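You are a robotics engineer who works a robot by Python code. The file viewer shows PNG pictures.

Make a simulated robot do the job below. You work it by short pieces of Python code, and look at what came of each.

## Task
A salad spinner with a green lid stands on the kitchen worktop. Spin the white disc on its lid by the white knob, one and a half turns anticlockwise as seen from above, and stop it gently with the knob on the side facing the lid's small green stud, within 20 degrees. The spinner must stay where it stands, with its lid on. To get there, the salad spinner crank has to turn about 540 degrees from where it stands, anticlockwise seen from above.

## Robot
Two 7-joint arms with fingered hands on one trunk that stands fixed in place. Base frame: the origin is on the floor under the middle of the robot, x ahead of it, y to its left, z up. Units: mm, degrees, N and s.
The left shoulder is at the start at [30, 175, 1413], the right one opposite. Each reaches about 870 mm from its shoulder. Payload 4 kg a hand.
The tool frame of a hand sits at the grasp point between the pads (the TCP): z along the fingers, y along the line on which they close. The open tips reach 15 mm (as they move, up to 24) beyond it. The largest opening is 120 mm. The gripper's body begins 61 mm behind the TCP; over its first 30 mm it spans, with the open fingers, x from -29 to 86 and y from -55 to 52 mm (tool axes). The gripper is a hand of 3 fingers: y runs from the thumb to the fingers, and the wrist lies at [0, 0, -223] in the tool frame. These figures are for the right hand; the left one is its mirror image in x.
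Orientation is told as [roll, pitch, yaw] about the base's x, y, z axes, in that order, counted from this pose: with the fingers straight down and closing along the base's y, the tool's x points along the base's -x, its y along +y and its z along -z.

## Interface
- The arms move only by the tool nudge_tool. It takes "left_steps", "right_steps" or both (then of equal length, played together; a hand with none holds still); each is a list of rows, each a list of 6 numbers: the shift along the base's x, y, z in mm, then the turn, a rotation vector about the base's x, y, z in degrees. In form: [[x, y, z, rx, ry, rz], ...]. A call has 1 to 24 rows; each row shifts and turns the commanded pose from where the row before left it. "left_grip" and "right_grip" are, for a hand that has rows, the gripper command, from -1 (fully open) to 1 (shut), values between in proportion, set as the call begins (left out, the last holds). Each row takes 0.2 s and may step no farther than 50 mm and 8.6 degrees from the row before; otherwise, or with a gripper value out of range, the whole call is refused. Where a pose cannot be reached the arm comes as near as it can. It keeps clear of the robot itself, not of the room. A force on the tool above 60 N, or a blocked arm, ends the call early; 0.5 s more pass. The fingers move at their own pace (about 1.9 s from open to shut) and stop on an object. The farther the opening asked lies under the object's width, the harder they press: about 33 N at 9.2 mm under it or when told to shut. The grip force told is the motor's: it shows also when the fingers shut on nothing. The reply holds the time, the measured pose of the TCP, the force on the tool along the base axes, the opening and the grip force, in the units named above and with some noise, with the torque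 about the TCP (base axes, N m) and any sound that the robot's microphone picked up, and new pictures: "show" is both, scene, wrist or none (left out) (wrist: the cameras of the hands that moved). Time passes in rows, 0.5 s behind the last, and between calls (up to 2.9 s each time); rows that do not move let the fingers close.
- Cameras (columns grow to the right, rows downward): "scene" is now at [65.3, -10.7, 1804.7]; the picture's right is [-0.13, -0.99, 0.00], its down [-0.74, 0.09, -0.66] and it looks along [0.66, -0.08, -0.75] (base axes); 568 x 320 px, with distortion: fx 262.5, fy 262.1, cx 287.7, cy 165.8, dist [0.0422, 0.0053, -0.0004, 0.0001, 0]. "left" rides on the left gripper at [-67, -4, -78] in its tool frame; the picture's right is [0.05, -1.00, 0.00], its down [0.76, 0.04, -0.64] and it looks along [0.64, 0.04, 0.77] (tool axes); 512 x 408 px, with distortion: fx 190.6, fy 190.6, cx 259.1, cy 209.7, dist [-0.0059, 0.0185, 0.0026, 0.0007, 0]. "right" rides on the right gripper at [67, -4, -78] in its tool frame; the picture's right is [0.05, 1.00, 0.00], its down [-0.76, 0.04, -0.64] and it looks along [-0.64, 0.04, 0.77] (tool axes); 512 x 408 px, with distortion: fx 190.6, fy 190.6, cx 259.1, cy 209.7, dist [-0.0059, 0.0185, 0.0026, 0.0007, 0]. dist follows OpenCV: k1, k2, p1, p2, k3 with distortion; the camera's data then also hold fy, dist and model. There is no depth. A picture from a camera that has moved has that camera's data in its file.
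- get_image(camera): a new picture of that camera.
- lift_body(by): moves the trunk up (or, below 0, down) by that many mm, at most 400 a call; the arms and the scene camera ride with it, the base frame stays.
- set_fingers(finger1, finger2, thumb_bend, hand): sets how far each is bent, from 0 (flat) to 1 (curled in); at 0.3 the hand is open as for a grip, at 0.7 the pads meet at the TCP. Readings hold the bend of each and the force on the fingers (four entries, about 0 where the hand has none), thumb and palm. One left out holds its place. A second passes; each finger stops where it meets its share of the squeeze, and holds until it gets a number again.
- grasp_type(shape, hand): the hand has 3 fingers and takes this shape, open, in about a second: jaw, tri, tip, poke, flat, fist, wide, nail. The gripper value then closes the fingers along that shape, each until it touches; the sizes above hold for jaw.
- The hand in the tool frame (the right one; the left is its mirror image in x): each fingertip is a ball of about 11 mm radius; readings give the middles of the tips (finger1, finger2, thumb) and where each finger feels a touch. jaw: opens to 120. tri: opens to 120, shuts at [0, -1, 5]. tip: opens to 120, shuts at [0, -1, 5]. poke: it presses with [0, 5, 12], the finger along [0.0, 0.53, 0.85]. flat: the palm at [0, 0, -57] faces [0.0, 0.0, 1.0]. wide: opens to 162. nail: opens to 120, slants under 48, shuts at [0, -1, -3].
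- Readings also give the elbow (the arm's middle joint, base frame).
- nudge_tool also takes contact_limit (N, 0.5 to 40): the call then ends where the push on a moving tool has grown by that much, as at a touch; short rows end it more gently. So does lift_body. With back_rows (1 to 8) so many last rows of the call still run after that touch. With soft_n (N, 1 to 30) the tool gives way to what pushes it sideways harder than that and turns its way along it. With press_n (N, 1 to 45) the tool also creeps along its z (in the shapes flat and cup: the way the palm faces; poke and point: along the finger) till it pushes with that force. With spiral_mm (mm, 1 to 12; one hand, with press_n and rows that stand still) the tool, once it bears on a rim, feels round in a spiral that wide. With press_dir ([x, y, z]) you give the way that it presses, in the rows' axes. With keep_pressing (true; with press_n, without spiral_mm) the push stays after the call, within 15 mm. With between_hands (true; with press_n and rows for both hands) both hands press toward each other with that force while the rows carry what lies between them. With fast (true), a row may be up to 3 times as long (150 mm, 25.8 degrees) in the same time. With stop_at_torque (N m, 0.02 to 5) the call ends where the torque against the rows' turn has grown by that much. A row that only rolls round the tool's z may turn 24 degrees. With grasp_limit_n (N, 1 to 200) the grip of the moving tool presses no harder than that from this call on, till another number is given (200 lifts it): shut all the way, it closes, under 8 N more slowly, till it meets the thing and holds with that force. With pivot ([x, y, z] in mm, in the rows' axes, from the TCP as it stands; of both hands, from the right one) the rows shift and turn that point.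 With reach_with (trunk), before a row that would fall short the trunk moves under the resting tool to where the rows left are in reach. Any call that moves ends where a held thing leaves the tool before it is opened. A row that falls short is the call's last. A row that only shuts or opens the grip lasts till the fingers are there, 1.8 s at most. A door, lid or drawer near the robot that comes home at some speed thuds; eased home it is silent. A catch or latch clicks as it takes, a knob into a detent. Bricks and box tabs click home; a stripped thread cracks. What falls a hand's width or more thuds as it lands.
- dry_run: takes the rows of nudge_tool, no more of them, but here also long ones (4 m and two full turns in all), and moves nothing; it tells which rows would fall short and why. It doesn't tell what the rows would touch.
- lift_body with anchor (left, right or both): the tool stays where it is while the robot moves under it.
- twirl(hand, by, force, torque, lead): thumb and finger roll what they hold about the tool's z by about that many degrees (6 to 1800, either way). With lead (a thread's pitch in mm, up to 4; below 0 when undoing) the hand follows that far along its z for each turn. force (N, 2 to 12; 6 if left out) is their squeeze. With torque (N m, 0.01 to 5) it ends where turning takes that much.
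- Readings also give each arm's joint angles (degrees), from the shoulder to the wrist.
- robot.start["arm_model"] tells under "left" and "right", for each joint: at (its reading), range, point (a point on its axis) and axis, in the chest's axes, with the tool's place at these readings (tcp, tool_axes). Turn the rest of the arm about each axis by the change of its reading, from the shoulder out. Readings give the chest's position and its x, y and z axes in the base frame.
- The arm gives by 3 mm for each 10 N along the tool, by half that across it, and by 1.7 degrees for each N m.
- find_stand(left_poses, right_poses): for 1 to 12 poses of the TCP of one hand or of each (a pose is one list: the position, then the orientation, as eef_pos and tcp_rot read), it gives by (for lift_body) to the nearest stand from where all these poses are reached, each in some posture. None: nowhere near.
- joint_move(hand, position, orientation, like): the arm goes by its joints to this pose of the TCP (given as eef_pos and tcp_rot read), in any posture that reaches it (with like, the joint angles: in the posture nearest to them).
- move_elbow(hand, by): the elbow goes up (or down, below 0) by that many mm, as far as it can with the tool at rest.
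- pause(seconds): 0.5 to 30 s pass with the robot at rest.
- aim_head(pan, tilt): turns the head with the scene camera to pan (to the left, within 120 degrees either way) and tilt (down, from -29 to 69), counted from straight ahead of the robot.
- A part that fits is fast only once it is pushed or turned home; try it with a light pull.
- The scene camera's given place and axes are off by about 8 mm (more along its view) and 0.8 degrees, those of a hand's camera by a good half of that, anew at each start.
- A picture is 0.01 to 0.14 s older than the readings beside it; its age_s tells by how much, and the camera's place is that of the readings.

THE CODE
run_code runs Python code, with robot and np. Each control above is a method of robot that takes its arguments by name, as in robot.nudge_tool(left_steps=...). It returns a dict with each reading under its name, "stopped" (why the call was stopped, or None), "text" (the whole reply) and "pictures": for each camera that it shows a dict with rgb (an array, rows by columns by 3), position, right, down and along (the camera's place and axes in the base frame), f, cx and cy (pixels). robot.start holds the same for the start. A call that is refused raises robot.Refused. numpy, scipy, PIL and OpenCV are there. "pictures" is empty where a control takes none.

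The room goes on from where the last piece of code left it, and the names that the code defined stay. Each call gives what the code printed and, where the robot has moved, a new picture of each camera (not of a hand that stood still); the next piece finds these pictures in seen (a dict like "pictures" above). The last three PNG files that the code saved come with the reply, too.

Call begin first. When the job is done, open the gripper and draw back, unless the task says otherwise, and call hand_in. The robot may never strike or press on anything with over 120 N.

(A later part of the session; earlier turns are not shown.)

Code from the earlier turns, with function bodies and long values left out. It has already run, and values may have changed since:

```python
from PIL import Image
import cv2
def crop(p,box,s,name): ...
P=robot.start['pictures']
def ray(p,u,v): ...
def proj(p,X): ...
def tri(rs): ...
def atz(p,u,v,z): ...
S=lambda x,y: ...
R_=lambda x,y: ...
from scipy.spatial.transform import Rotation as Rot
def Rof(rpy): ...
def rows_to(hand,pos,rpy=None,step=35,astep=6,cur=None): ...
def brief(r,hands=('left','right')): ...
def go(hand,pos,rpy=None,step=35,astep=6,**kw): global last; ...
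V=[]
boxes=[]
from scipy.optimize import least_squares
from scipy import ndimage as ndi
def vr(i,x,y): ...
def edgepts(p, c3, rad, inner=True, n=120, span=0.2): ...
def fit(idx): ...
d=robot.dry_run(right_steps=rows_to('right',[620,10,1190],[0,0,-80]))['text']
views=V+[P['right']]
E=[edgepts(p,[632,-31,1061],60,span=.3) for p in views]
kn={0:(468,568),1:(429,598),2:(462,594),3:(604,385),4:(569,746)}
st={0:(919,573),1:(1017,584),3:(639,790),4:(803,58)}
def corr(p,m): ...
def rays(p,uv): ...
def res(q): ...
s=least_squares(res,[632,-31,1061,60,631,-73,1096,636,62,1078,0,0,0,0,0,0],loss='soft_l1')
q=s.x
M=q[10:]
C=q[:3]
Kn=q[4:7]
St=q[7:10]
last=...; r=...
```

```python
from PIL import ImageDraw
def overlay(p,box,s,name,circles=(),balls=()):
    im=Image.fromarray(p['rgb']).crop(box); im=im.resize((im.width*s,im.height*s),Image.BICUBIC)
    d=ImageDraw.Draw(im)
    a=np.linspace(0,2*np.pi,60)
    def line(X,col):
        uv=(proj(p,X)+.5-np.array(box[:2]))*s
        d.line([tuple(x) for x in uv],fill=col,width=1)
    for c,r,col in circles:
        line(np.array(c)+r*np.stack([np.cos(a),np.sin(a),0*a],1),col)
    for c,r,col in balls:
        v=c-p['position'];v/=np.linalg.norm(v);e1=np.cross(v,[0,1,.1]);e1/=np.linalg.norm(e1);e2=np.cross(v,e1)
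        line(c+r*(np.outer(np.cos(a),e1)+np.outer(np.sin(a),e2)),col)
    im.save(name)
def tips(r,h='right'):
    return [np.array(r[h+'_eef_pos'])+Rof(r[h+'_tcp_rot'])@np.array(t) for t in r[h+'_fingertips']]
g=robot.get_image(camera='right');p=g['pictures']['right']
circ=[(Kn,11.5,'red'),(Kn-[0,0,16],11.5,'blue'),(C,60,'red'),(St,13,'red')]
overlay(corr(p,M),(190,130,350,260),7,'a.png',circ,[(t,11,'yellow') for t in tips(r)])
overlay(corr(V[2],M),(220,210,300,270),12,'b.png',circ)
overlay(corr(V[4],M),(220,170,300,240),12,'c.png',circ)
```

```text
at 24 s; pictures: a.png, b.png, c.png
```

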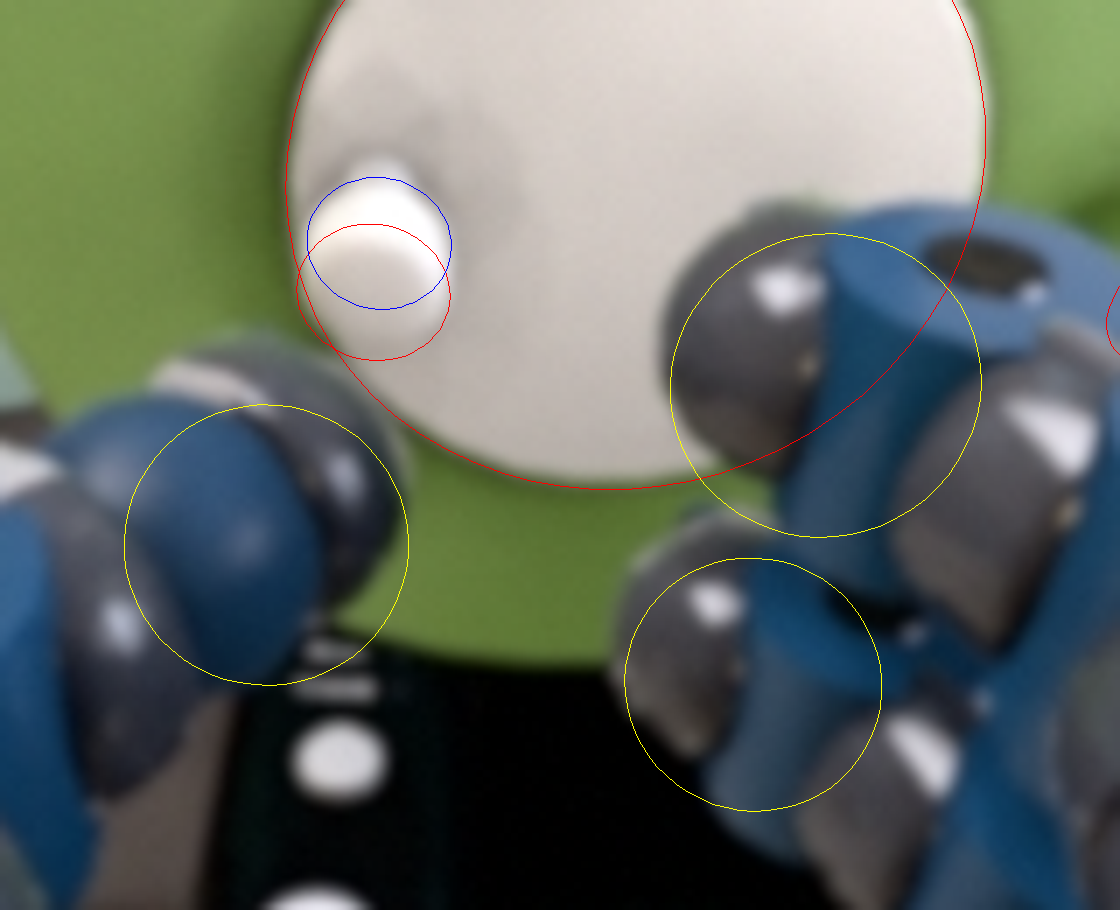

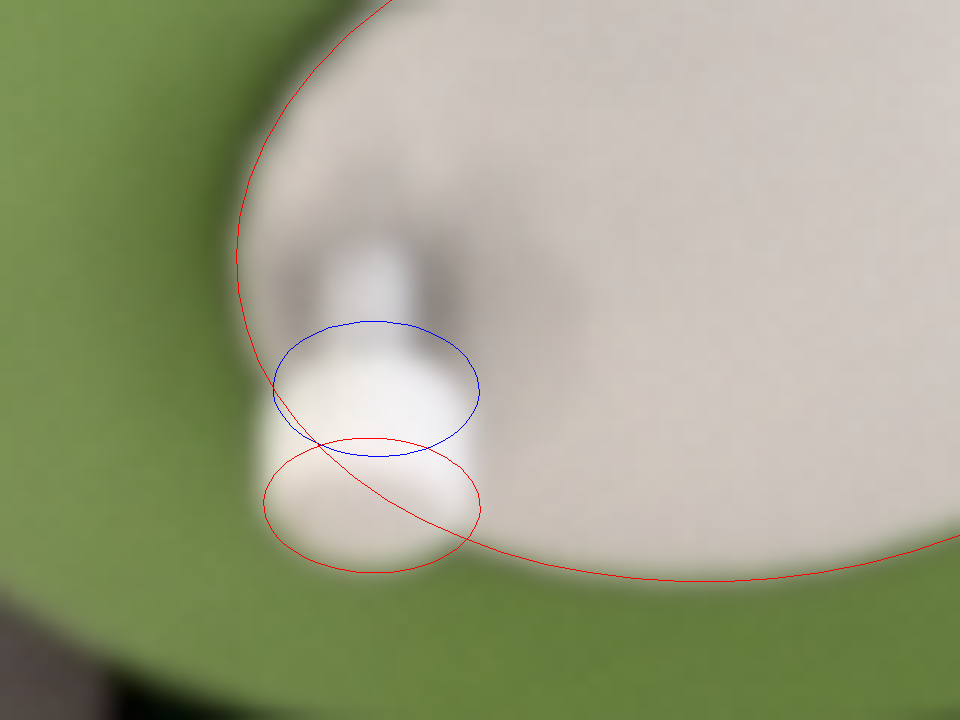

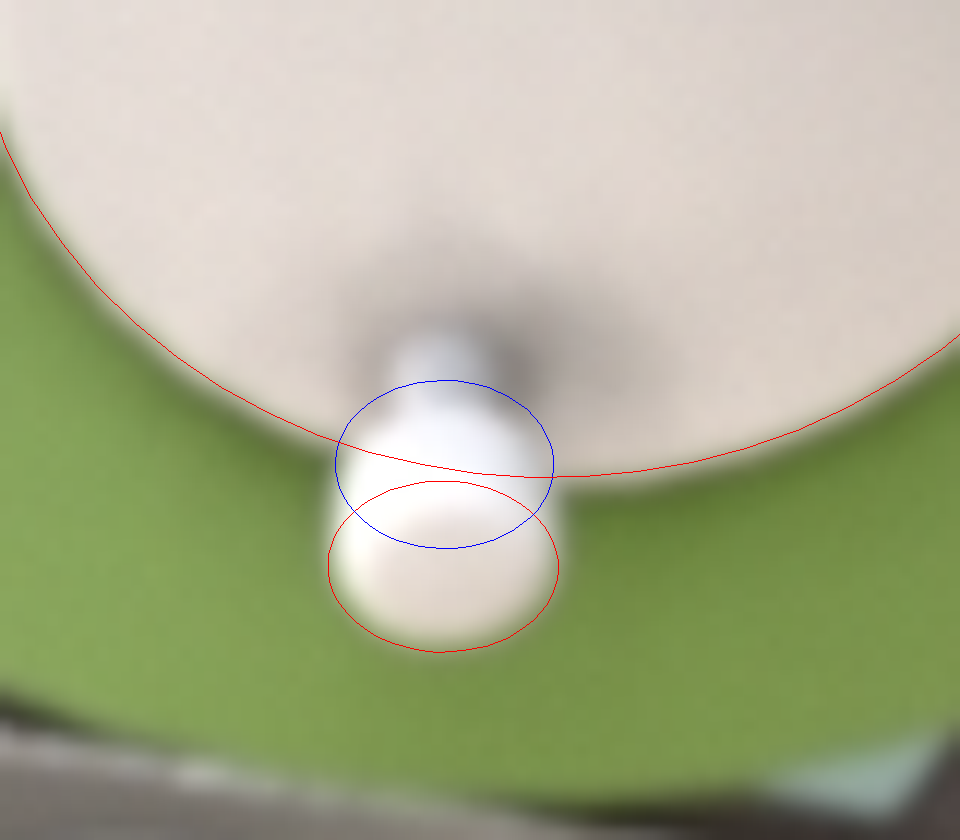

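```python
r=go('right',[Kn[0],Kn[1]+21,1135],[0,0,0],step=20)
r=robot.pause(seconds=0.6);last={**last,**r};brief(r,('right',))
r=go('right',[Kn[0],Kn[1]+21,1124],[0,0,0],step=5)
r=robot.nudge_tool(right_steps=[[0,0,-1,0,0,0]]*20,contact_limit=2.0,show='wrist');last={**last,**r}
print(r['text'])
print(tips(r))
```

```text
t 25.1 stopped None
  right [633.0, -56.8, 1136.3] [0.0, -0.1, 0.2] F [0.0, -0.1, 0.0] T [-0.01, -0.03, 0.02] w 17.0 g 0.1 j [-6.5, 76.4, 5.6, 46.5, -28.6, 63.3, -67.8]
t 25.7 stopped None
  right [633.1, -56.7, 1136.4] [0.0, -0.1, 0.2] F [-0.4, -0.7, -0.2] T [-0.03, 0.01, -0.02] w 17.0 g 0.1 j [-6.5, 76.3, 5.6, 46.6, -28.6, 63.2, -67.7]
t 26.7 stopped None
  right [630.3, -53.6, 1123.3] [0.0, 0.0, 0.1] F [0.0, 0.5, 0.5] T [0.0, 0.01, 0.02] w 17.0 g 0.1 j [-6.4, 77.4, 5.4, 46.8, -28.7, 62.1, -67.3]
t: 27.8
left_eef_pos: [428.4, 129.6, 1432.2]
left_tcp_rot: [0.1, 0.0, 0.0]
left_force: [0.6, -0.4, 0.1]
left_ft_torque: [0.01, 0.0, 0.0]
left_width: 119.6
left_grasp_force: 0.1
left_shape: jaw
left_bend: [0.3, 0.3, 0.3]
left_finger forces: [0.1, 0.0, 0.0, 0.0, 0.0, 0.1]
left_fingertips: [[-15.8, 71.0, 4.5], [15.3, 71.6, 5.6], [0.2, -72.7, 2.8]]
left_joint angles: [-18.6, 15.6, -1.3, 99.7, -19.8, 72.0, 114.7]
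left_elbow: [149.6, 247.5, 1716.6]
right_eef_pos: [629.8, -54.1, 1120.7]
right_tcp_rot: [-0.1, 0.1, -0.3]
right_force: [-0.4, -0.6, 0.3]
right_ft_torque: [-0.03, 0.02, 0.0]
right_width: 18.9
right_grasp_force: 0.0
right_shape: tri
right_bend: [0.64, 0.64, 0.63]
right_finger forces: [0.0, 0.1, 0.0, 0.1, 0.3, 0.1]
right_fingertips: [[15.4, 19.8, 5.2], [-14.8, 20.0, 4.8], [0.3, -21.3, 3.1]]
right_touch: [-, -, [3.2, -20.9, 17.6]]
right_joint angles: [-6.4, 77.6, 5.3, 46.7, -28.7, 62.0, -66.9]
right_elbow: [361.3, -149.0, 1463.3]
right joints allow a turn about the tool's z of: [260.0, -110.0]
trunk travel left (down, up): [-475.0, 65.0]
chest position: [0.1, -0.1, 1412.6]
chest axes: [[1.0, 0.0, -0.0005], [0.0, 1.0, 0.0], [0.0005, 0.0, 1.0]]
head pan, tilt: [-7.2, 48.3]
stopped in row 3 (right hand): the force on the tool changed by as much as was asked; the commanded pose now lies on the row's line, as far along as the tool got
[array([ 614.49472308,  -34.2286956 , 1115.49233645]), array([ 644.69601147,  -34.18613004, 1115.83927725]), array([ 629.38310483,  -75.40348725, 1117.63770848])]
at 28 s; pictures: scene, right
```

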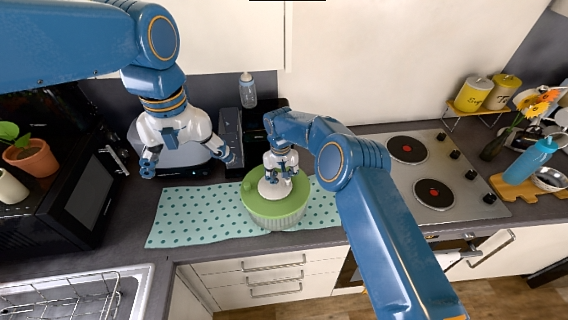

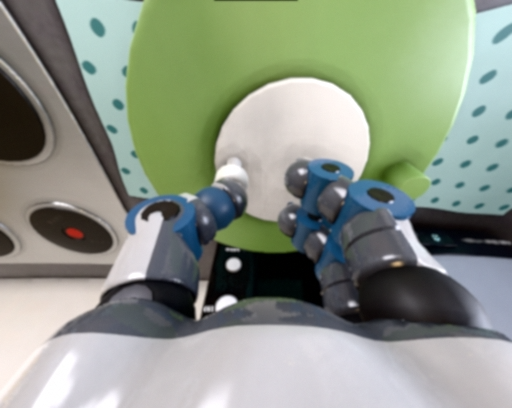

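```python
def meas(n=4):
    global last
    ps=[];fs=[];rs=[]
    for _ in range(n):
        r=robot.pause(seconds=0.5);ps.append(r['right_eef_pos']);fs.append(r['right_force']);rs.append(r['right_tcp_rot'])
    last={**last,**r};last['right_eef_pos']=np.mean(ps,0);last['right_tcp_rot']=np.mean(rs,0)
    print('mean pos',np.mean(ps,0).round(1),np.mean(rs,0).round(1),'F',np.mean(fs,0).round(2))
    return last
dz=5.6
M2=M.copy(); M2[:3]+= dz*np.array([V[1]['right'][2],V[1]['down'][2],V[1]['along'][2]])
C=C+[0,0,dz];Kn=Kn+[0,0,dz];St=St+[0,0,dz]
r=robot.nudge_tool(right_steps=[[0,0,6,0,0,0]]*2);last={**last,**r}
r=robot.nudge_tool(right_steps=[[0]*6]*3,right_grip=0.3);last={**last,**r}
meas(2)
go('right',[Kn[0],Kn[1]-2,1128],[0,0,0],step=8)
meas(3)
r=go('right',[Kn[0],Kn[1]-2,1100],[0,0,0],step=4,contact_limit=3)
meas(3)
p=robot.get_image(camera='right')['pictures']['right']
circ=[(Kn,11.5,'red'),(Kn-[0,0,14],11.5,'blue'),(C,60,'red'),(St,13,'red')]
overlay(corr(p,M2),(170,110,370,260),6,'a.png',circ,[(t,11,'yellow') for t in tips(last)])
```

```text
mean pos [ 631.5  -55.4 1132.8] [ 0.   0.1 -0.3] F [-0.4   0.    0.25]
t 31.8 stopped None
  right [632.3, -79.6, 1128.8] [0.0, 0.1, 0.2] F [-0.8, 0.0, 0.5] T [0.04, 0.02, -0.01] w 42.0 g 0.0 j [-4.5, 75.2, 5.3, 48.8, -28.8, 61.6, -69.1]
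mean pos [ 632.7  -79.5 1129.3] [0.  0.1 0.2] F [ 0.2  -0.17  0.57]
t 35.9 stopped None
  right [629.0, -75.3, 1097.7] [0.0, 0.1, 0.2] F [0.5, 1.0, 0.4] T [0.0, 0.03, -0.03] w 42.0 g 0.1 j [-4.0, 78.5, 4.9, 47.6, -29.1, 59.5, -68.9]
mean pos [ 631.   -75.9 1099.5] [0.  0.1 0.2] F [0.27 0.1  0.03]
at 37 s; pictures: scene, right, a.png
```

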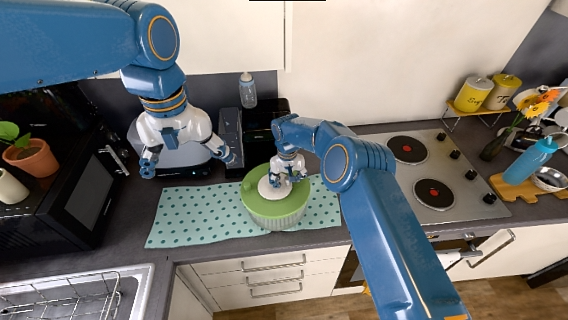

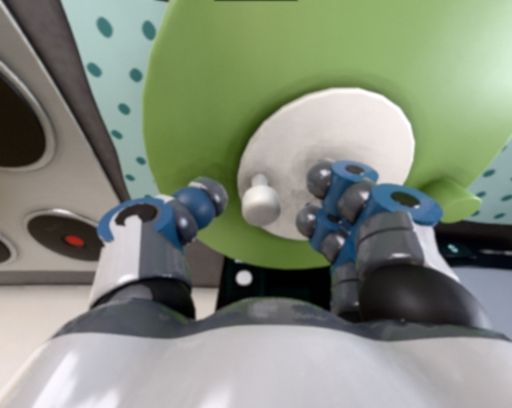

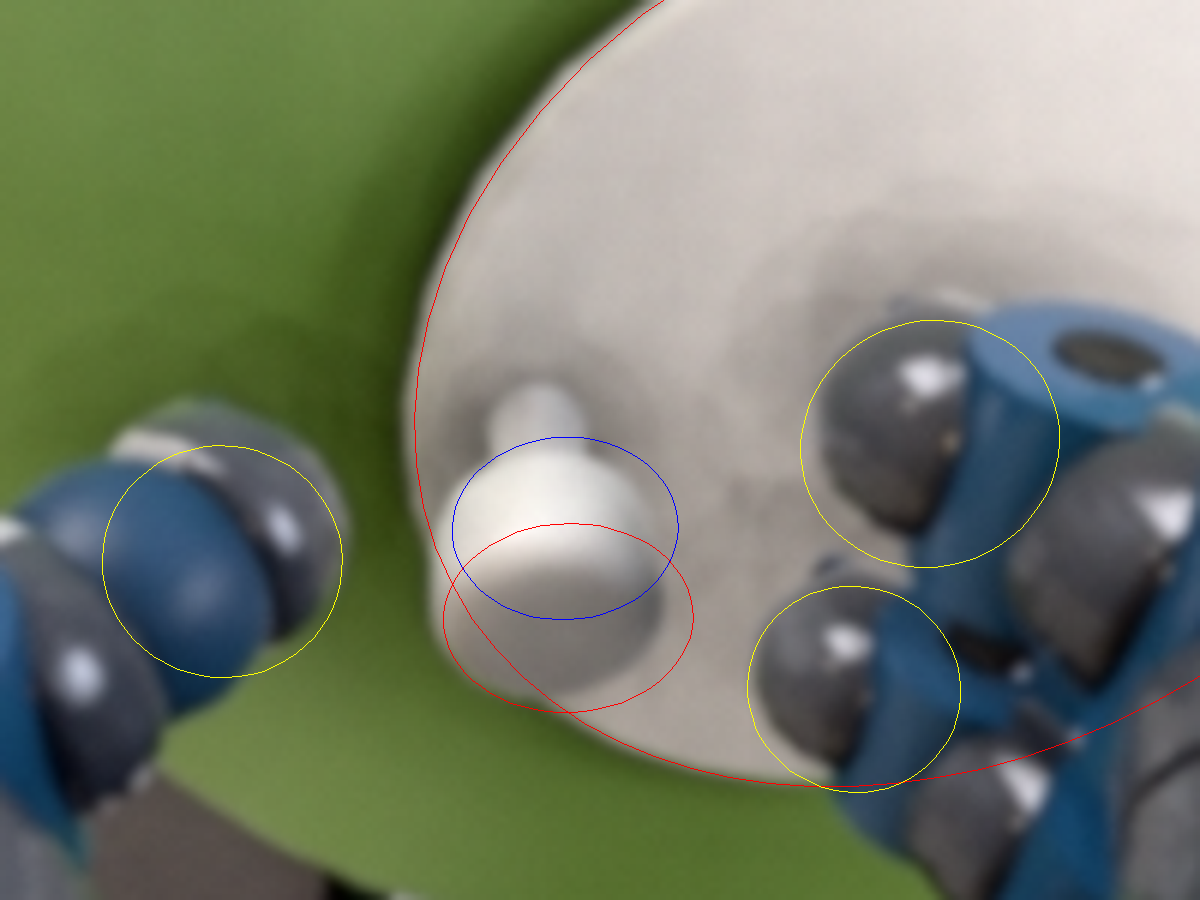

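```python
r=robot.nudge_tool(right_steps=[[0.2,-1.5,0,0,0,0]]*2);last={**last,**r}
meas(3)
r=robot.nudge_tool(right_steps=[[0]*6]*8,right_grip=0.8,grasp_limit_n=4);last={**last,**r}
meas(3)
print('\n'.join(l for l in last['text'].split('\n') if l.startswith('right')))
p=robot.get_image(camera='right')['pictures']['right']
overlay(corr(p,M2),(170,110,370,260),6,'a.png',circ,[(t,11,'yellow') for t in tips(last)])
```

```text
mean pos [ 629.2  -79.2 1098.8] [0.  0.1 0.2] F [0.17 0.3  0.1 ]
mean pos [ 629.3  -79.2 1098.7] [0.  0.1 0.2] F [-0.03  0.    0.07]
right_eef_pos: [629.3, -79.2, 1098.8]
right_tcp_rot: [0.0, 0.1, 0.2]
right_force: [-0.5, -0.2, 0.5]
right_mean force: [0.17, -0.42, 0.22]
right_ft_torque: [0.04, 0.02, -0.02]
right_width: 15.6
right_grasp_force: 3.5
right_shape: tri
right_bend: [0.72, 0.66, 0.64]
right_finger forces: [0.0, 1.5, 0.0, 0.0, 1.6, 0.1]
right_fingertips: [[15.1, 17.0, 4.5], [-14.3, 17.3, 4.9], [-0.1, -19.7, 1.8]]
right_touch: [-, [-10.0, 10.4, 4.5], [-1.6, -9.3, 3.5]]
right_joint angles: [-3.7, 78.2, 4.9, 47.9, -29.1, 59.4, -69.1]
right_elbow: [361.3, -162.6, 1457.4]
at 44 s; pictures: scene, right, a.png
```

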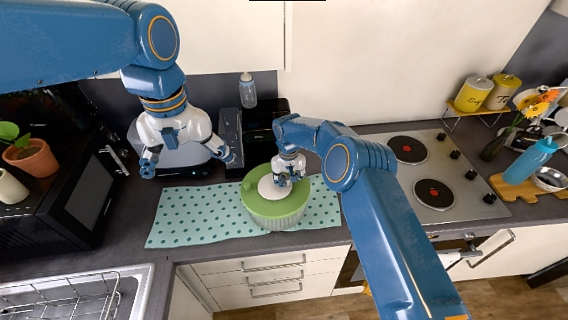

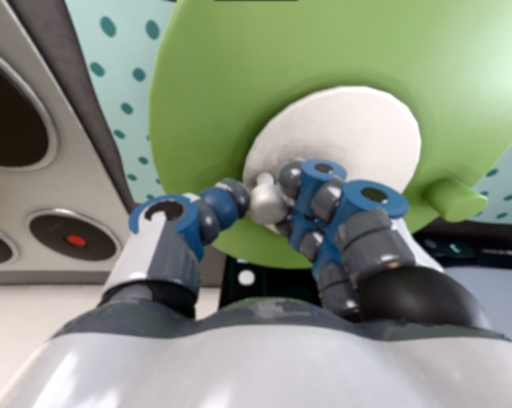

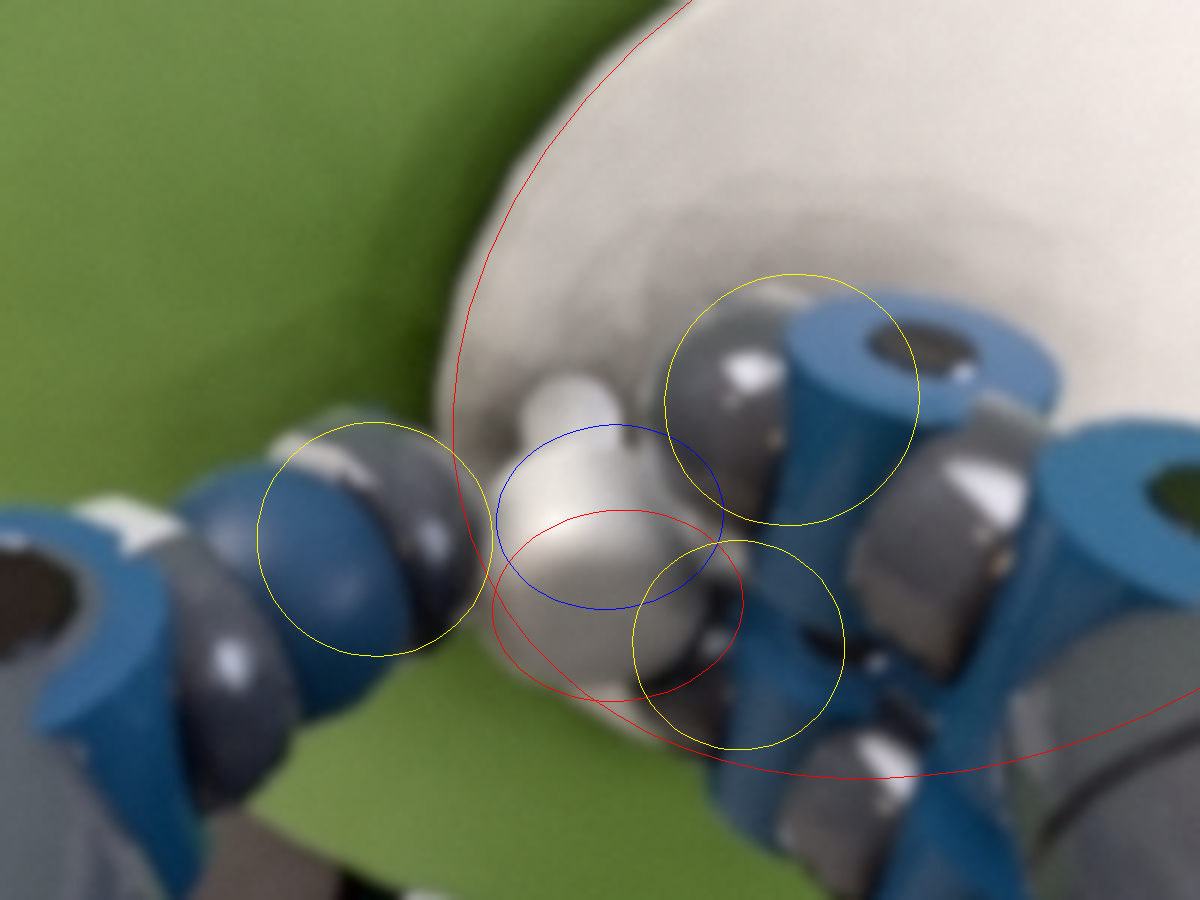

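```python
ang=-96.9;RAD=43.4
def short(r):
    print('t',r['t'],r['stopped'],'pos',r['right_eef_pos'],'F',r['right_force'],r.get('right_mean force'),'T',r['right_ft_torque'],'w',r['right_width'],'ff',r['right_finger forces'],'touch',r.get('right_touch'))
def arc(da,n,**kw):
    global ang,last
    a=np.radians(ang+np.linspace(0,da,n+1))
    pts=RAD*np.stack([np.cos(a),np.sin(a)],1)
    rows=[[float(d[0]),float(d[1]),0,0,0,0] for d in np.diff(pts,axis=0)]
    r=robot.nudge_tool(right_steps=rows,**kw);last={**last,**r}
    if not r['stopped']: ang+=da
    print('ang',round(ang,1),end=' ');short(r)
    return r
for i in range(3):
    r=arc(10,4,contact_limit=5)
    if r['stopped']:break
p=robot.get_image(camera='right')['pictures']['right']
overlay(corr(p,M2),(170,60,400,260),5,'a.png',[(C,60,'red'),(St,13,'red')])
```

```text
ang -86.9 t 45.1 None pos [638.1, -79.0, 1100.4] F [0.7, -0.2, -0.6] None T [-0.01, -0.02, 0.02] w 15.3 ff [0.2, 0.7, 0.0, 0.0, 0.9, 0.1] touch [[7.7, 8.6, 3.7], [-8.5, 9.9, 4.5], [-1.4, -7.9, 4.3]]
ang -76.9 t 46.4 None pos [646.3, -77.3, 1100.5] F [-0.2, -0.9, 0.0] None T [0.01, -0.01, 0.0] w 14.8 ff [0.7, 0.4, 0.0, 0.0, 1.1, 0.0] touch [[7.1, 9.4, 3.8], [-7.1, 10.4, 3.0], [-0.1, -8.6, 4.3]]
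ang -66.9 t 47.6 None pos [652.9, -75.5, 1100.7] F [-0.4, -0.4, 0.0] None T [0.04, -0.03, -0.02] w 14.9 ff [0.9, 0.5, 0.0, 0.0, 1.6, 0.1] touch [[7.8, 9.0, 3.8], [-7.7, 8.0, 4.8], [-1.2, -7.9, 3.8]]
at 48 s; pictures: scene, right, a.png
```

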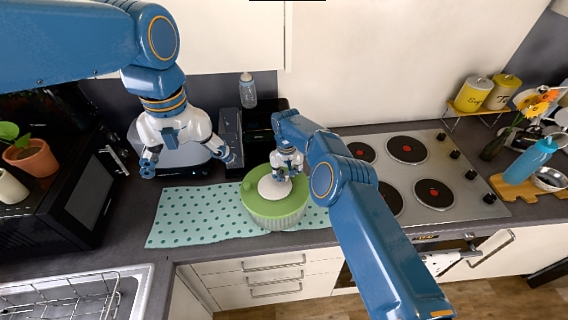

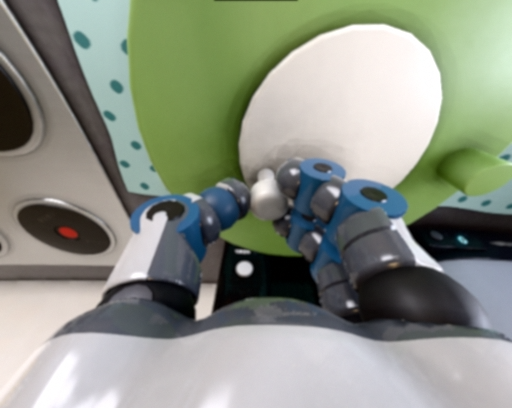

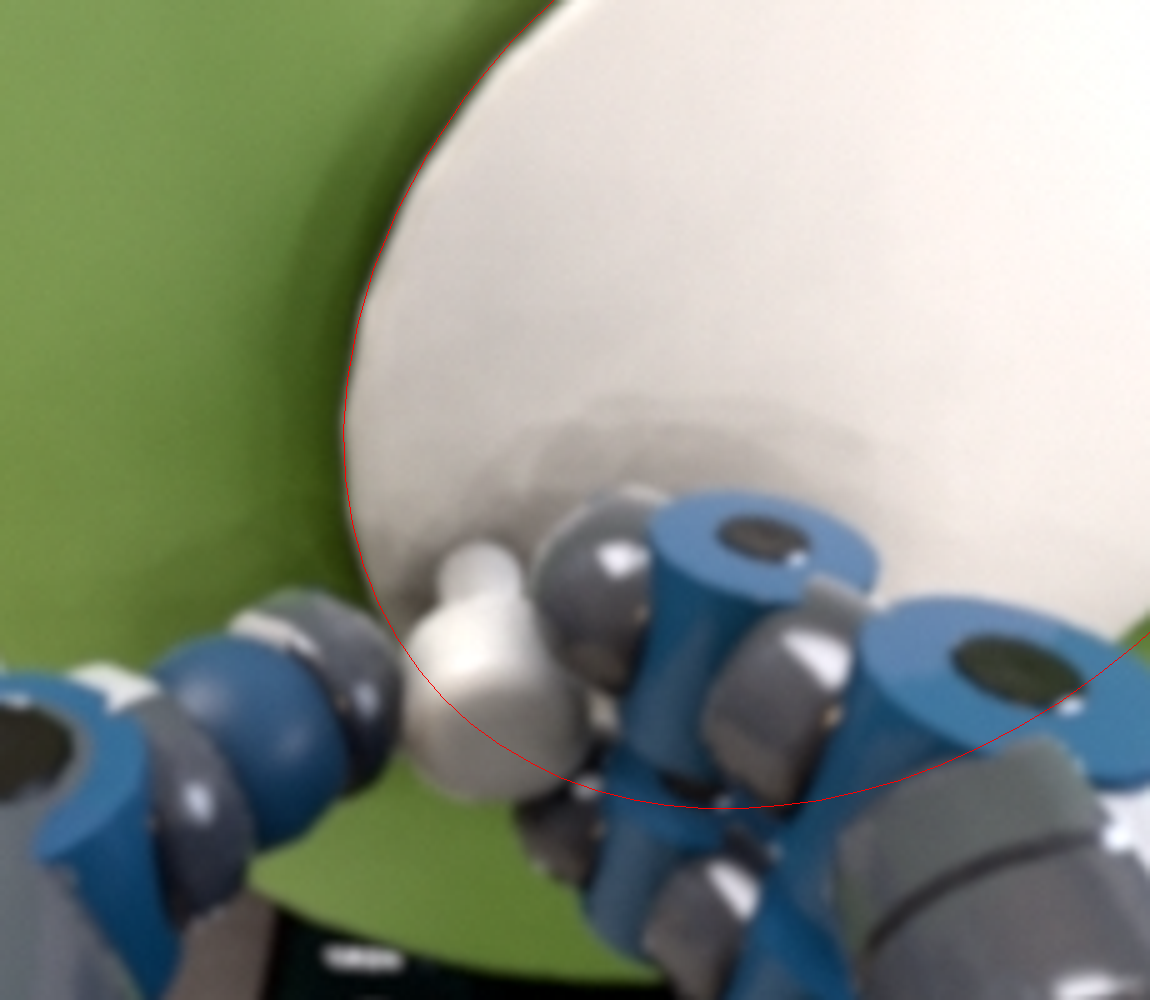

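```python
a=np.radians(ang+np.linspace(0,360,25));pts=RAD*np.stack([np.cos(a),np.sin(a)],1)
d=robot.dry_run(right_steps=[[float(x[0]),float(x[1]),0,0,0,0] for x in np.diff(pts,axis=0)])['text'];print(d)
if 'every row is in reach' in d:
    for i in range(5):
        r=arc(30,8,contact_limit=5)
        if r['stopped'] or np.hypot(*r['right_force'][:2])>3.5:break
p=robot.get_image(camera='right')['pictures']['right']
overlay(corr(p,M2),(120,40,400,260),4,'a.png',[(C,60,'red'),(St,13,'red')])
```

```text
right hand would fall short: row 1, 2, 3, 4 (row 1: the arm is stretched; short by 4.0 mm and 0.0 degrees; another posture of the arm reaches the last pose; with reach_with the robot looks for a place from which the rows are in reach)
right fingertips at the last pose, as now bent (base frame): [[637.0, -61.0, 1096.0], [668.0, -60.0, 1096.0], [653.0, -95.0, 1097.0]]
at 48 s; pictures: scene, a.png
```

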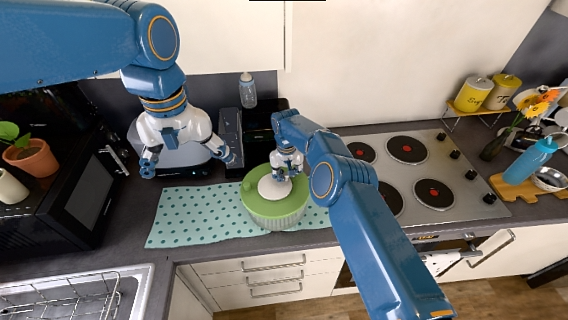

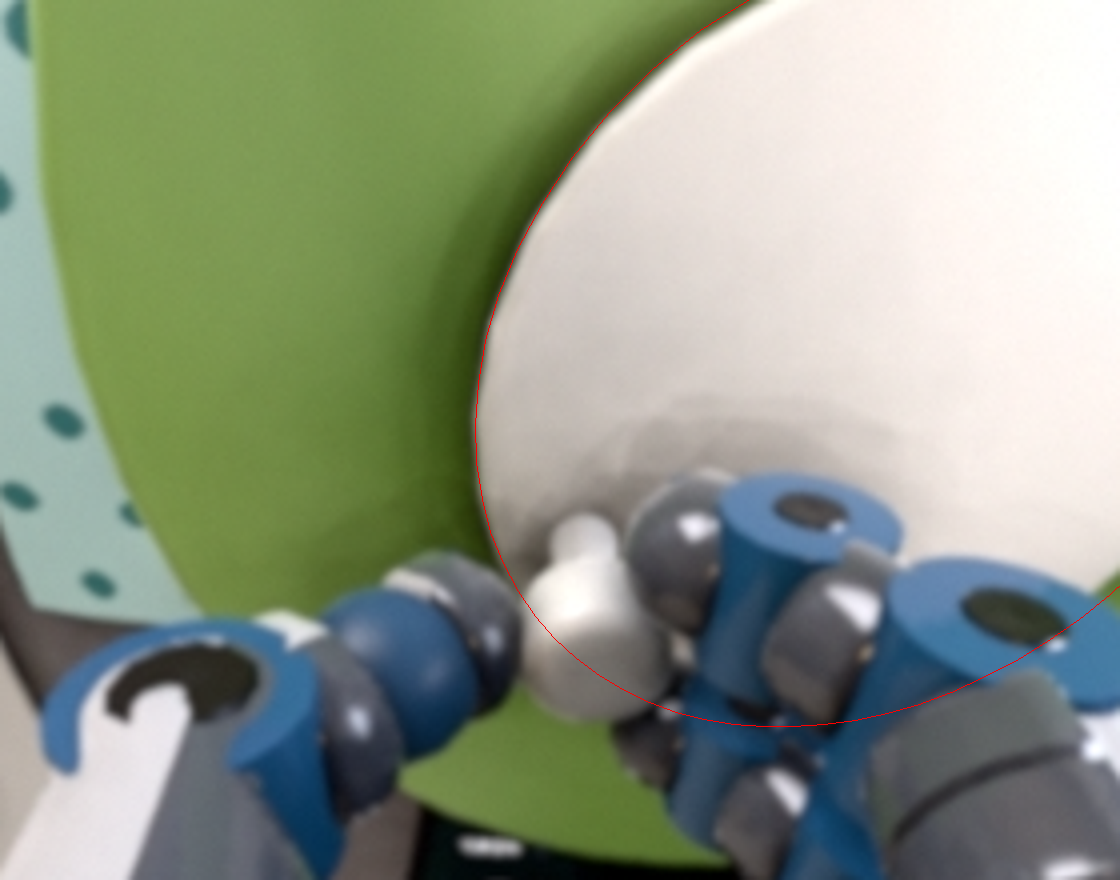

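```python
a=np.radians(ang+np.linspace(0,360,24));pts=RAD*np.stack([np.cos(a),np.sin(a)],1)
for t in (-5,-8,-11):
    d=robot.dry_run(right_steps=[[0,0,0,0,t,0]]+[[float(x[0]),float(x[1]),0,0,0,0] for x in np.diff(pts,axis=0)])['text'];print(t,d)
print(last['right_joint angles'])
```

```text
-5 right hand would fall short: row 5 (row 5: the arm is stretched; short by 13.0 mm and 0.0 degrees; another posture of the arm reaches the last pose; with reach_with the robot looks for a place from which the rows are in reach)
right fingertips at the last pose, as now bent (base frame): [[637.0, -61.0, 1095.0], [668.0, -60.0, 1097.0], [653.0, -95.0, 1097.0]]
-8 every row is in reach
right fingertips at the last pose, as now bent (base frame): [[637.0, -61.0, 1094.0], [668.0, -60.0, 1098.0], [653.0, -95.0, 1097.0]]
-11 every row is in reach
right fingertips at the last pose, as now bent (base frame): [[638.0, -61.0, 1093.0], [668.0, -60.0, 1099.0], [653.0, -95.0, 1097.0]]
[-4.2, 86.4, 5.9, 30.0, -28.1, 68.1, -73.9]
at 48 s; pictures: scene
```

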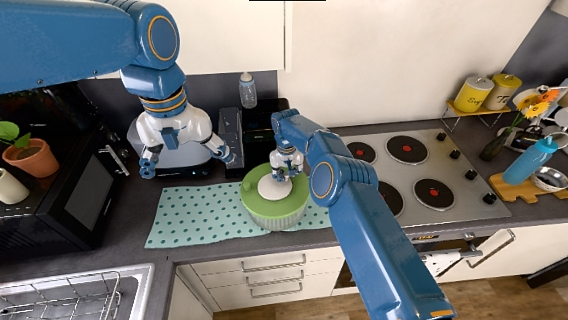

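```python
r=robot.nudge_tool(right_steps=[[0,0,0,0,-1,0]]*10,pivot=[0,0,-4]);last={**last,**r};short(r)
r=robot.pause(seconds=0.6);short(r);print(r['right_tcp_rot'],r['right_joint angles'])
if np.hypot(*r['right_force'][:2])<3:
    for i in range(3):
        r=arc(30,8,contact_limit=5)
        if r['stopped'] or np.hypot(*r['right_force'][:2])>3.5:break
p=robot.get_image(camera='right')['pictures']['right']
overlay(corr(p,M2),(120,40,400,260),4,'a.png',[(C,60,'red'),(St,13,'red')])
```

```text
t 50.0 None pos [652.6, -76.3, 1099.6] F [0.4, -1.2, 0.0] None T [-0.03, 0.0, -0.01] w 15.0 ff [1.0, 1.0, 0.0, 0.0, 1.6, 0.1] touch [[7.5, 9.2, 4.8], [-8.8, 10.9, 3.0], [-2.4, -8.5, 4.5]]
t 50.6 None pos [652.4, -76.3, 1099.7] F [-1.2, -0.4, 0.2] [0.36, -0.56, 0.2] T [0.04, 0.01, 0.0] w 15.0 ff [0.9, 0.9, 0.0, 0.0, 1.5, 0.0] touch [[8.3, 8.8, 4.4], [-8.5, 9.9, 3.4], [-0.9, -6.9, 4.1]]
[0.1, -9.9, -0.2] [-5.1, 74.8, 1.8, 56.2, -32.4, 45.2, -63.7]
ang -36.9 t 52.5 None pos [668.3, -62.1, 1100.2] F [0.3, -1.6, 0.3] None T [0.0, -0.02, 0.06] w 15.1 ff [0.7, 0.7, 0.0, 0.0, 2.0, 0.1] touch [[9.5, 9.0, 5.0], [-8.8, 9.2, 3.0], [0.2, -8.6, 3.8]]
ang -6.9 t 54.5 None pos [679.1, -41.5, 1100.7] F [0.3, -0.1, 0.3] None T [-0.01, -0.02, -0.01] w 15.1 ff [0.5, 0.7, 0.1, 0.0, 1.4, 0.0] touch [[6.8, 9.8, 5.2], [-7.3, 9.5, 2.1], [-0.6, -8.2, 3.6]]
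ang 23.1 t 56.5 None pos [674.4, -18.8, 1100.5] F [-0.2, -0.6, 0.2] None T [-0.02, -0.02, 0.01] w 14.7 ff [0.0, 0.8, 0.1, 0.0, 1.0, 0.1] touch [None, [-9.0, 8.7, 3.4], [0.2, -7.8, 4.2]]
at 57 s; pictures: scene, right, a.png
```

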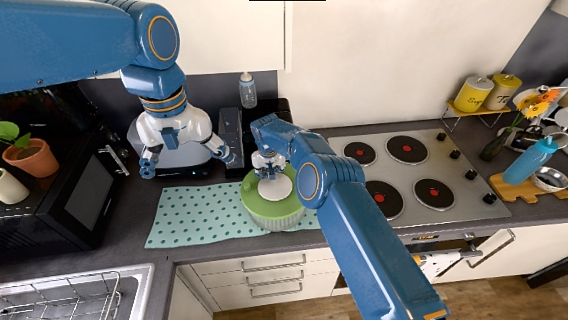

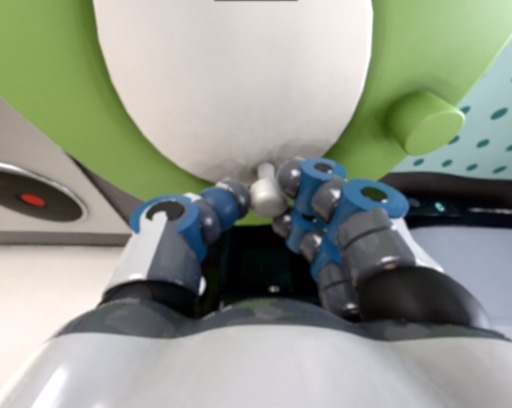

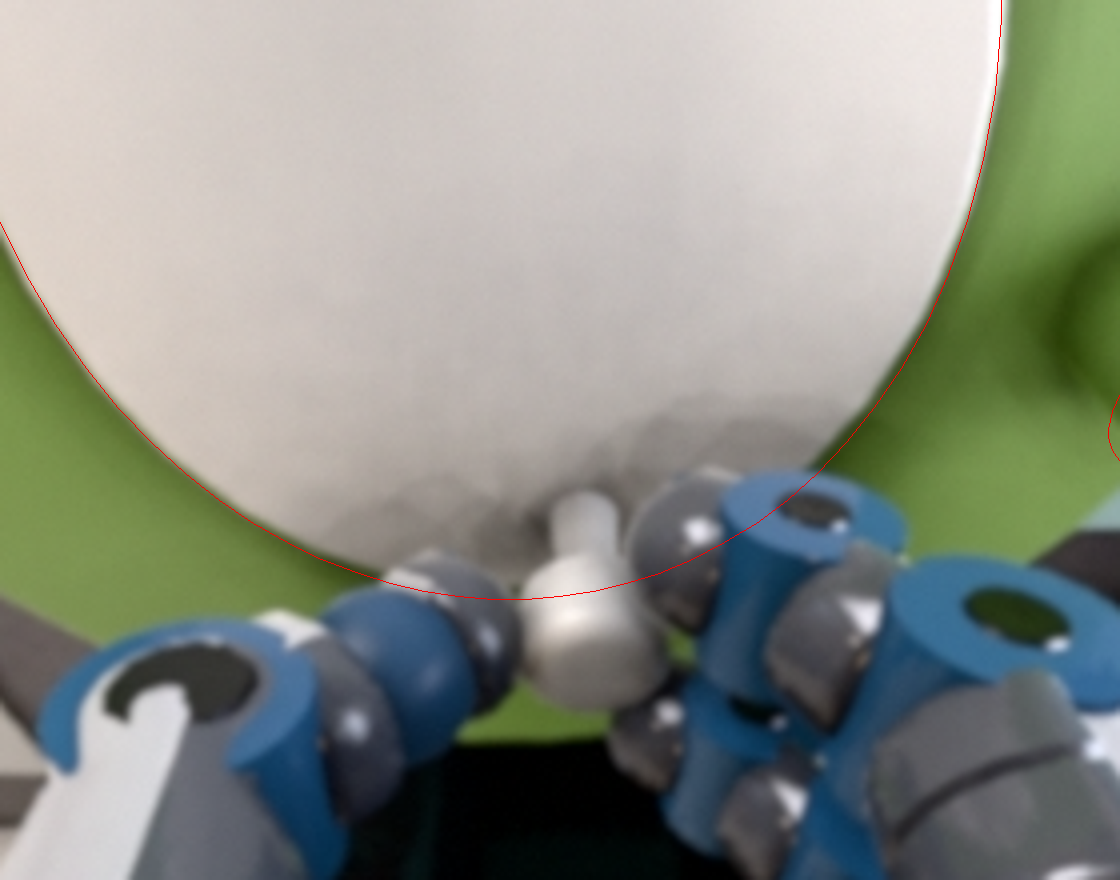

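```python
for i in range(4):
    r=arc(30,8,contact_limit=5)
    if r['stopped'] or np.hypot(*r['right_force'][:2])>3.5:break
p=robot.get_image(camera='right')['pictures']['right']
overlay(corr(p,M2),(120,60,440,300),3,'a.png',[(C,60,'red'),(St,13,'red')])
```

```text
ang 53.1 t 58.5 None pos [661.6, -2.8, 1100.7] F [0.5, 0.4, -0.2] None T [-0.02, 0.03, 0.04] w 15.0 ff [0.2, 1.1, 0.0, 0.1, 0.9, 0.0] touch [None, [-8.1, 9.8, 3.0], [1.0, -7.5, 2.9]]
ang 83.1 t 60.5 None pos [640.6, 7.2, 1099.8] F [0.5, 0.9, -0.2] None T [0.0, 0.01, 0.02] w 15.0 ff [0.3, 1.5, 0.0, 0.0, 0.6, 0.1] touch [None, [-9.2, 10.3, 2.3], [-0.5, -7.3, 4.4]]
ang 113.1 t 62.5 None pos [617.0, 3.2, 1100.2] F [0.5, 1.7, 0.2] None T [0.01, 0.01, 0.01] w 15.5 ff [0.5, 1.5, 0.1, 0.0, 0.7, 0.0] touch [[7.8, 9.8, 5.9], [-8.9, 8.9, 2.6], [-0.5, -6.4, 4.3]]
ang 143.1 t 64.6 None pos [600.8, -10.0, 1099.6] F [-0.3, 0.8, 0.0] None T [0.0, -0.04, 0.03] w 14.2 ff [1.0, 1.3, 0.0, 0.0, 0.6, 0.1] touch [[8.5, 10.0, 6.1], [-8.6, 10.9, 3.9], [1.0, -5.9, 2.9]]
at 65 s; pictures: scene, right, a.png
```

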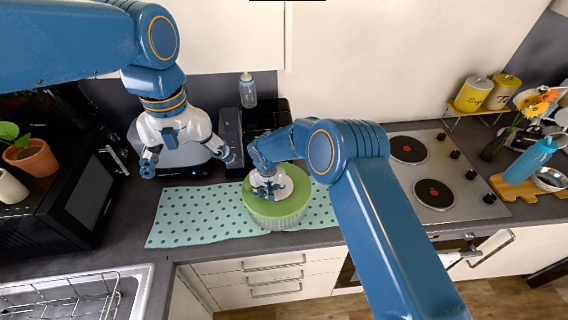

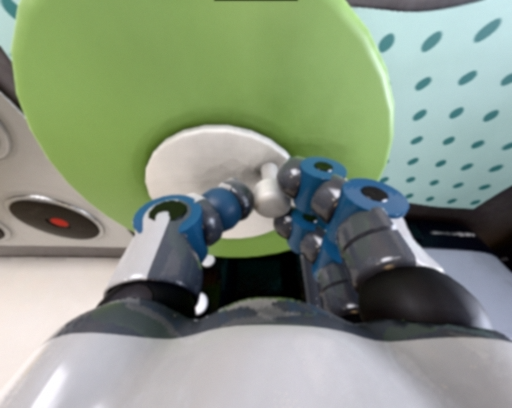

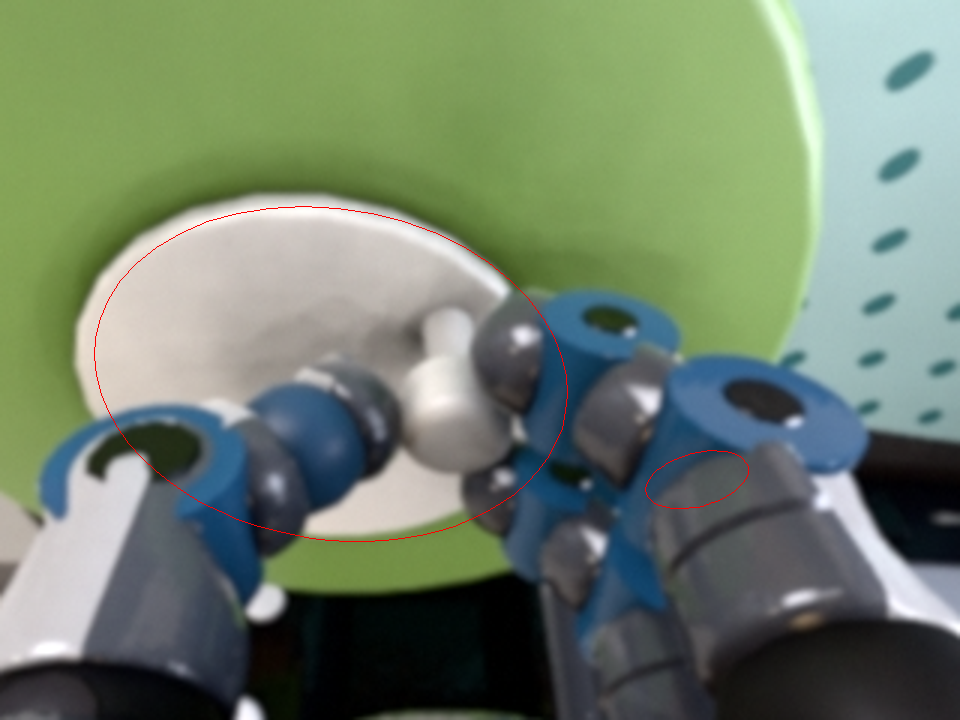

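```python
g=robot.get_image(camera='scene');ps=g['pictures']['scene']
def side(ps,name='a.png'):
    A=Image.fromarray(P['scene']['rgb']).crop((225,150,325,245)).resize((700,665),Image.BICUBIC)
    B=Image.fromarray(ps['rgb']).crop((225,150,325,245)).resize((700,665),Image.BICUBIC)
    im=Image.new('RGB',(1400,665));im.paste(A,(0,0));im.paste(B,(700,0));im.save(name)
side(ps)
print(ps['position'],ps['along'],P['scene']['position'],P['scene']['along'])
def lidfit(p,z,c0,r0=120):
    im=p['rgb'].astype(float);gr=(im[...,1]-im[...,2])
    pts=[]
    for a in np.linspace(0,2*np.pi,120,endpoint=False):
        rr=np.linspace(r0-18,r0+18,73);X=np.array([c0[0],c0[1],z])+np.outer(rr,[np.cos(a),np.sin(a),0]);uv=proj(p,X)
        if uv.min()<1 or uv[:,0].max()>im.shape[1]-2 or uv[:,1].max()>im.shape[0]-2: continue
        s=ndi.map_coordinates(gr,[uv[:,1],uv[:,0]],order=1);hi=np.median(s[:8]);lo=np.median(s[-8:])
        if hi<45 or hi-lo<30: continue
        k=np.where(s<(hi+lo)/2)[0]
        if len(k) and k[0]>0: pts.append(X[k[0],:2])
    pts=np.array(pts)
    s=least_squares(lambda q:np.hypot(*(pts-q[:2]).T)-q[2],[*c0,r0],loss='soft_l1')
    return s.x.round(1),len(pts)
print(lidfit(P['scene'],1064,(624,-36)),lidfit(ps,1064,(624,-36)))
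print([lidfit(corr(v,M2),1058,(634,-33)) for v in V]);print(lidfit(corr(p,M2),1058,(634,-35)))
meas(4)
```

```text
[  65.5  -10.6 1804.7] [ 0.659  -0.0832 -0.7475] [  65.3  -10.7 1804.7] [ 0.6591 -0.0831 -0.7474]
(array([624.8, -35.9, 124.9]), 120) (array([622.5, -39.8, 125.2]), 95)
[(array([634.3, -36. , 121.9]), 120), (array([634.4, -35. , 121.3]), 120), (array([631.9, -36.6, 121.9]), 120), (array([632.8, -35.9, 121.4]), 101), (array([634.2, -34.8, 123.2]), 120)]
(array([630.9, -40.8, 120.5]), 45)
mean pos [ 600.7   -9.8 1099.6] [ 0.1 -9.9 -0.2] F [-0.15  0.5   0.25]
at 67 s; pictures: scene, a.png
```

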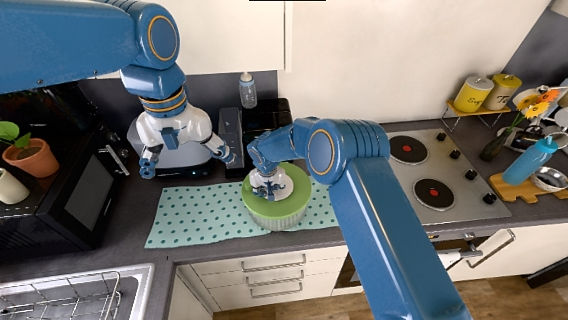

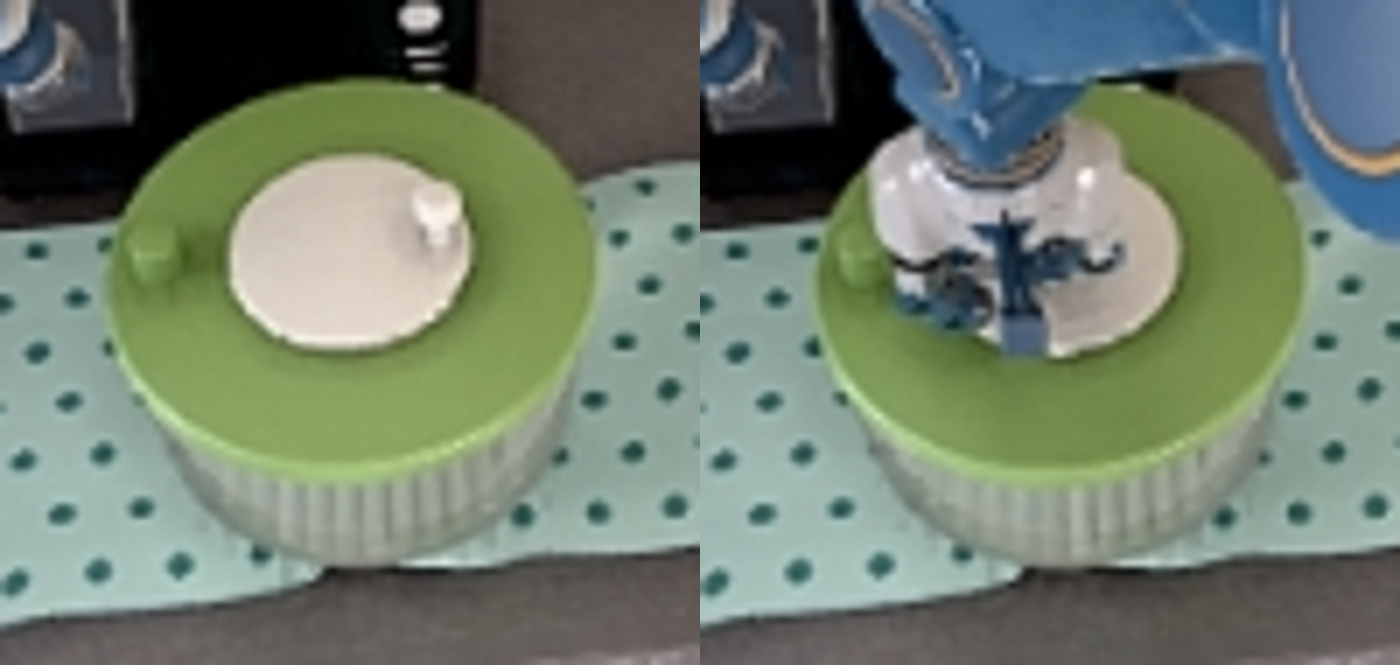

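```python
def where():
    ps=robot.get_image(camera='scene')['pictures']['scene']
    a,n=lidfit(ps,1064,(624,-38))
    p=robot.get_image(camera='right')['pictures']['right']
    b,m=lidfit(corr(p,M2),1058,(633,-38))
    print('   shift scene',(a-[624.8,-35.9,124.9]).round(1),n,' hand',(b-[633.5,-35.6,122]).round(1),m)
    return p,ps
ang=136.0;RAD=43.4
for i in range(3):
    r=arc(24,12,contact_limit=4)
    p,ps=where()
    if r['stopped'] or np.hypot(*r['right_force'][:2])>3.5:break
side(ps)
```

```text
ang 160.0 t 69.4 None pos [590.5, -25.1, 1101.6] F [0.2, 0.4, 0.8] None T [-0.01, -0.03, 0.01] w 13.6 ff [1.3, 1.4, 0.0, 0.1, 0.7, 0.0] touch [[7.7, 10.3, 5.6], [-9.3, 10.9, 4.7], [-0.1, -7.2, 3.7]]
   shift scene [-2.5 -4.1 -0.1] 97  hand [-1.  -6.3 -0.5] 55
ang 184.0 t 72.1 None pos [587.7, -42.4, 1101.0] F [-0.1, 0.3, 1.4] None T [0.01, 0.0, -0.01] w 14.4 ff [1.2, 1.6, 0.1, 0.1, 1.2, 0.0] touch [[8.6, 10.4, 3.9], [-8.8, 10.9, 4.2], [-0.4, -6.5, 2.7]]
   shift scene [-2.9 -3.7 -0.1] 99  hand [-0.4 -6.  -0.8] 56
ang 208.0 t 74.7 None pos [593.4, -60.9, 1100.3] F [-1.0, 0.5, 1.0] None T [0.01, 0.0, 0.04] w 14.2 ff [1.5, 1.4, 0.0, 0.0, 1.2, 0.1] touch [[8.6, 10.1, 5.5], [-8.0, 11.4, 3.7], [-0.1, -6.8, 3.1]]
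   shift scene [-3.4 -3.3 -0.3] 94  hand [-0.2 -6.5 -1. ] 45
at 75 s; pictures: scene, right, a.png
```

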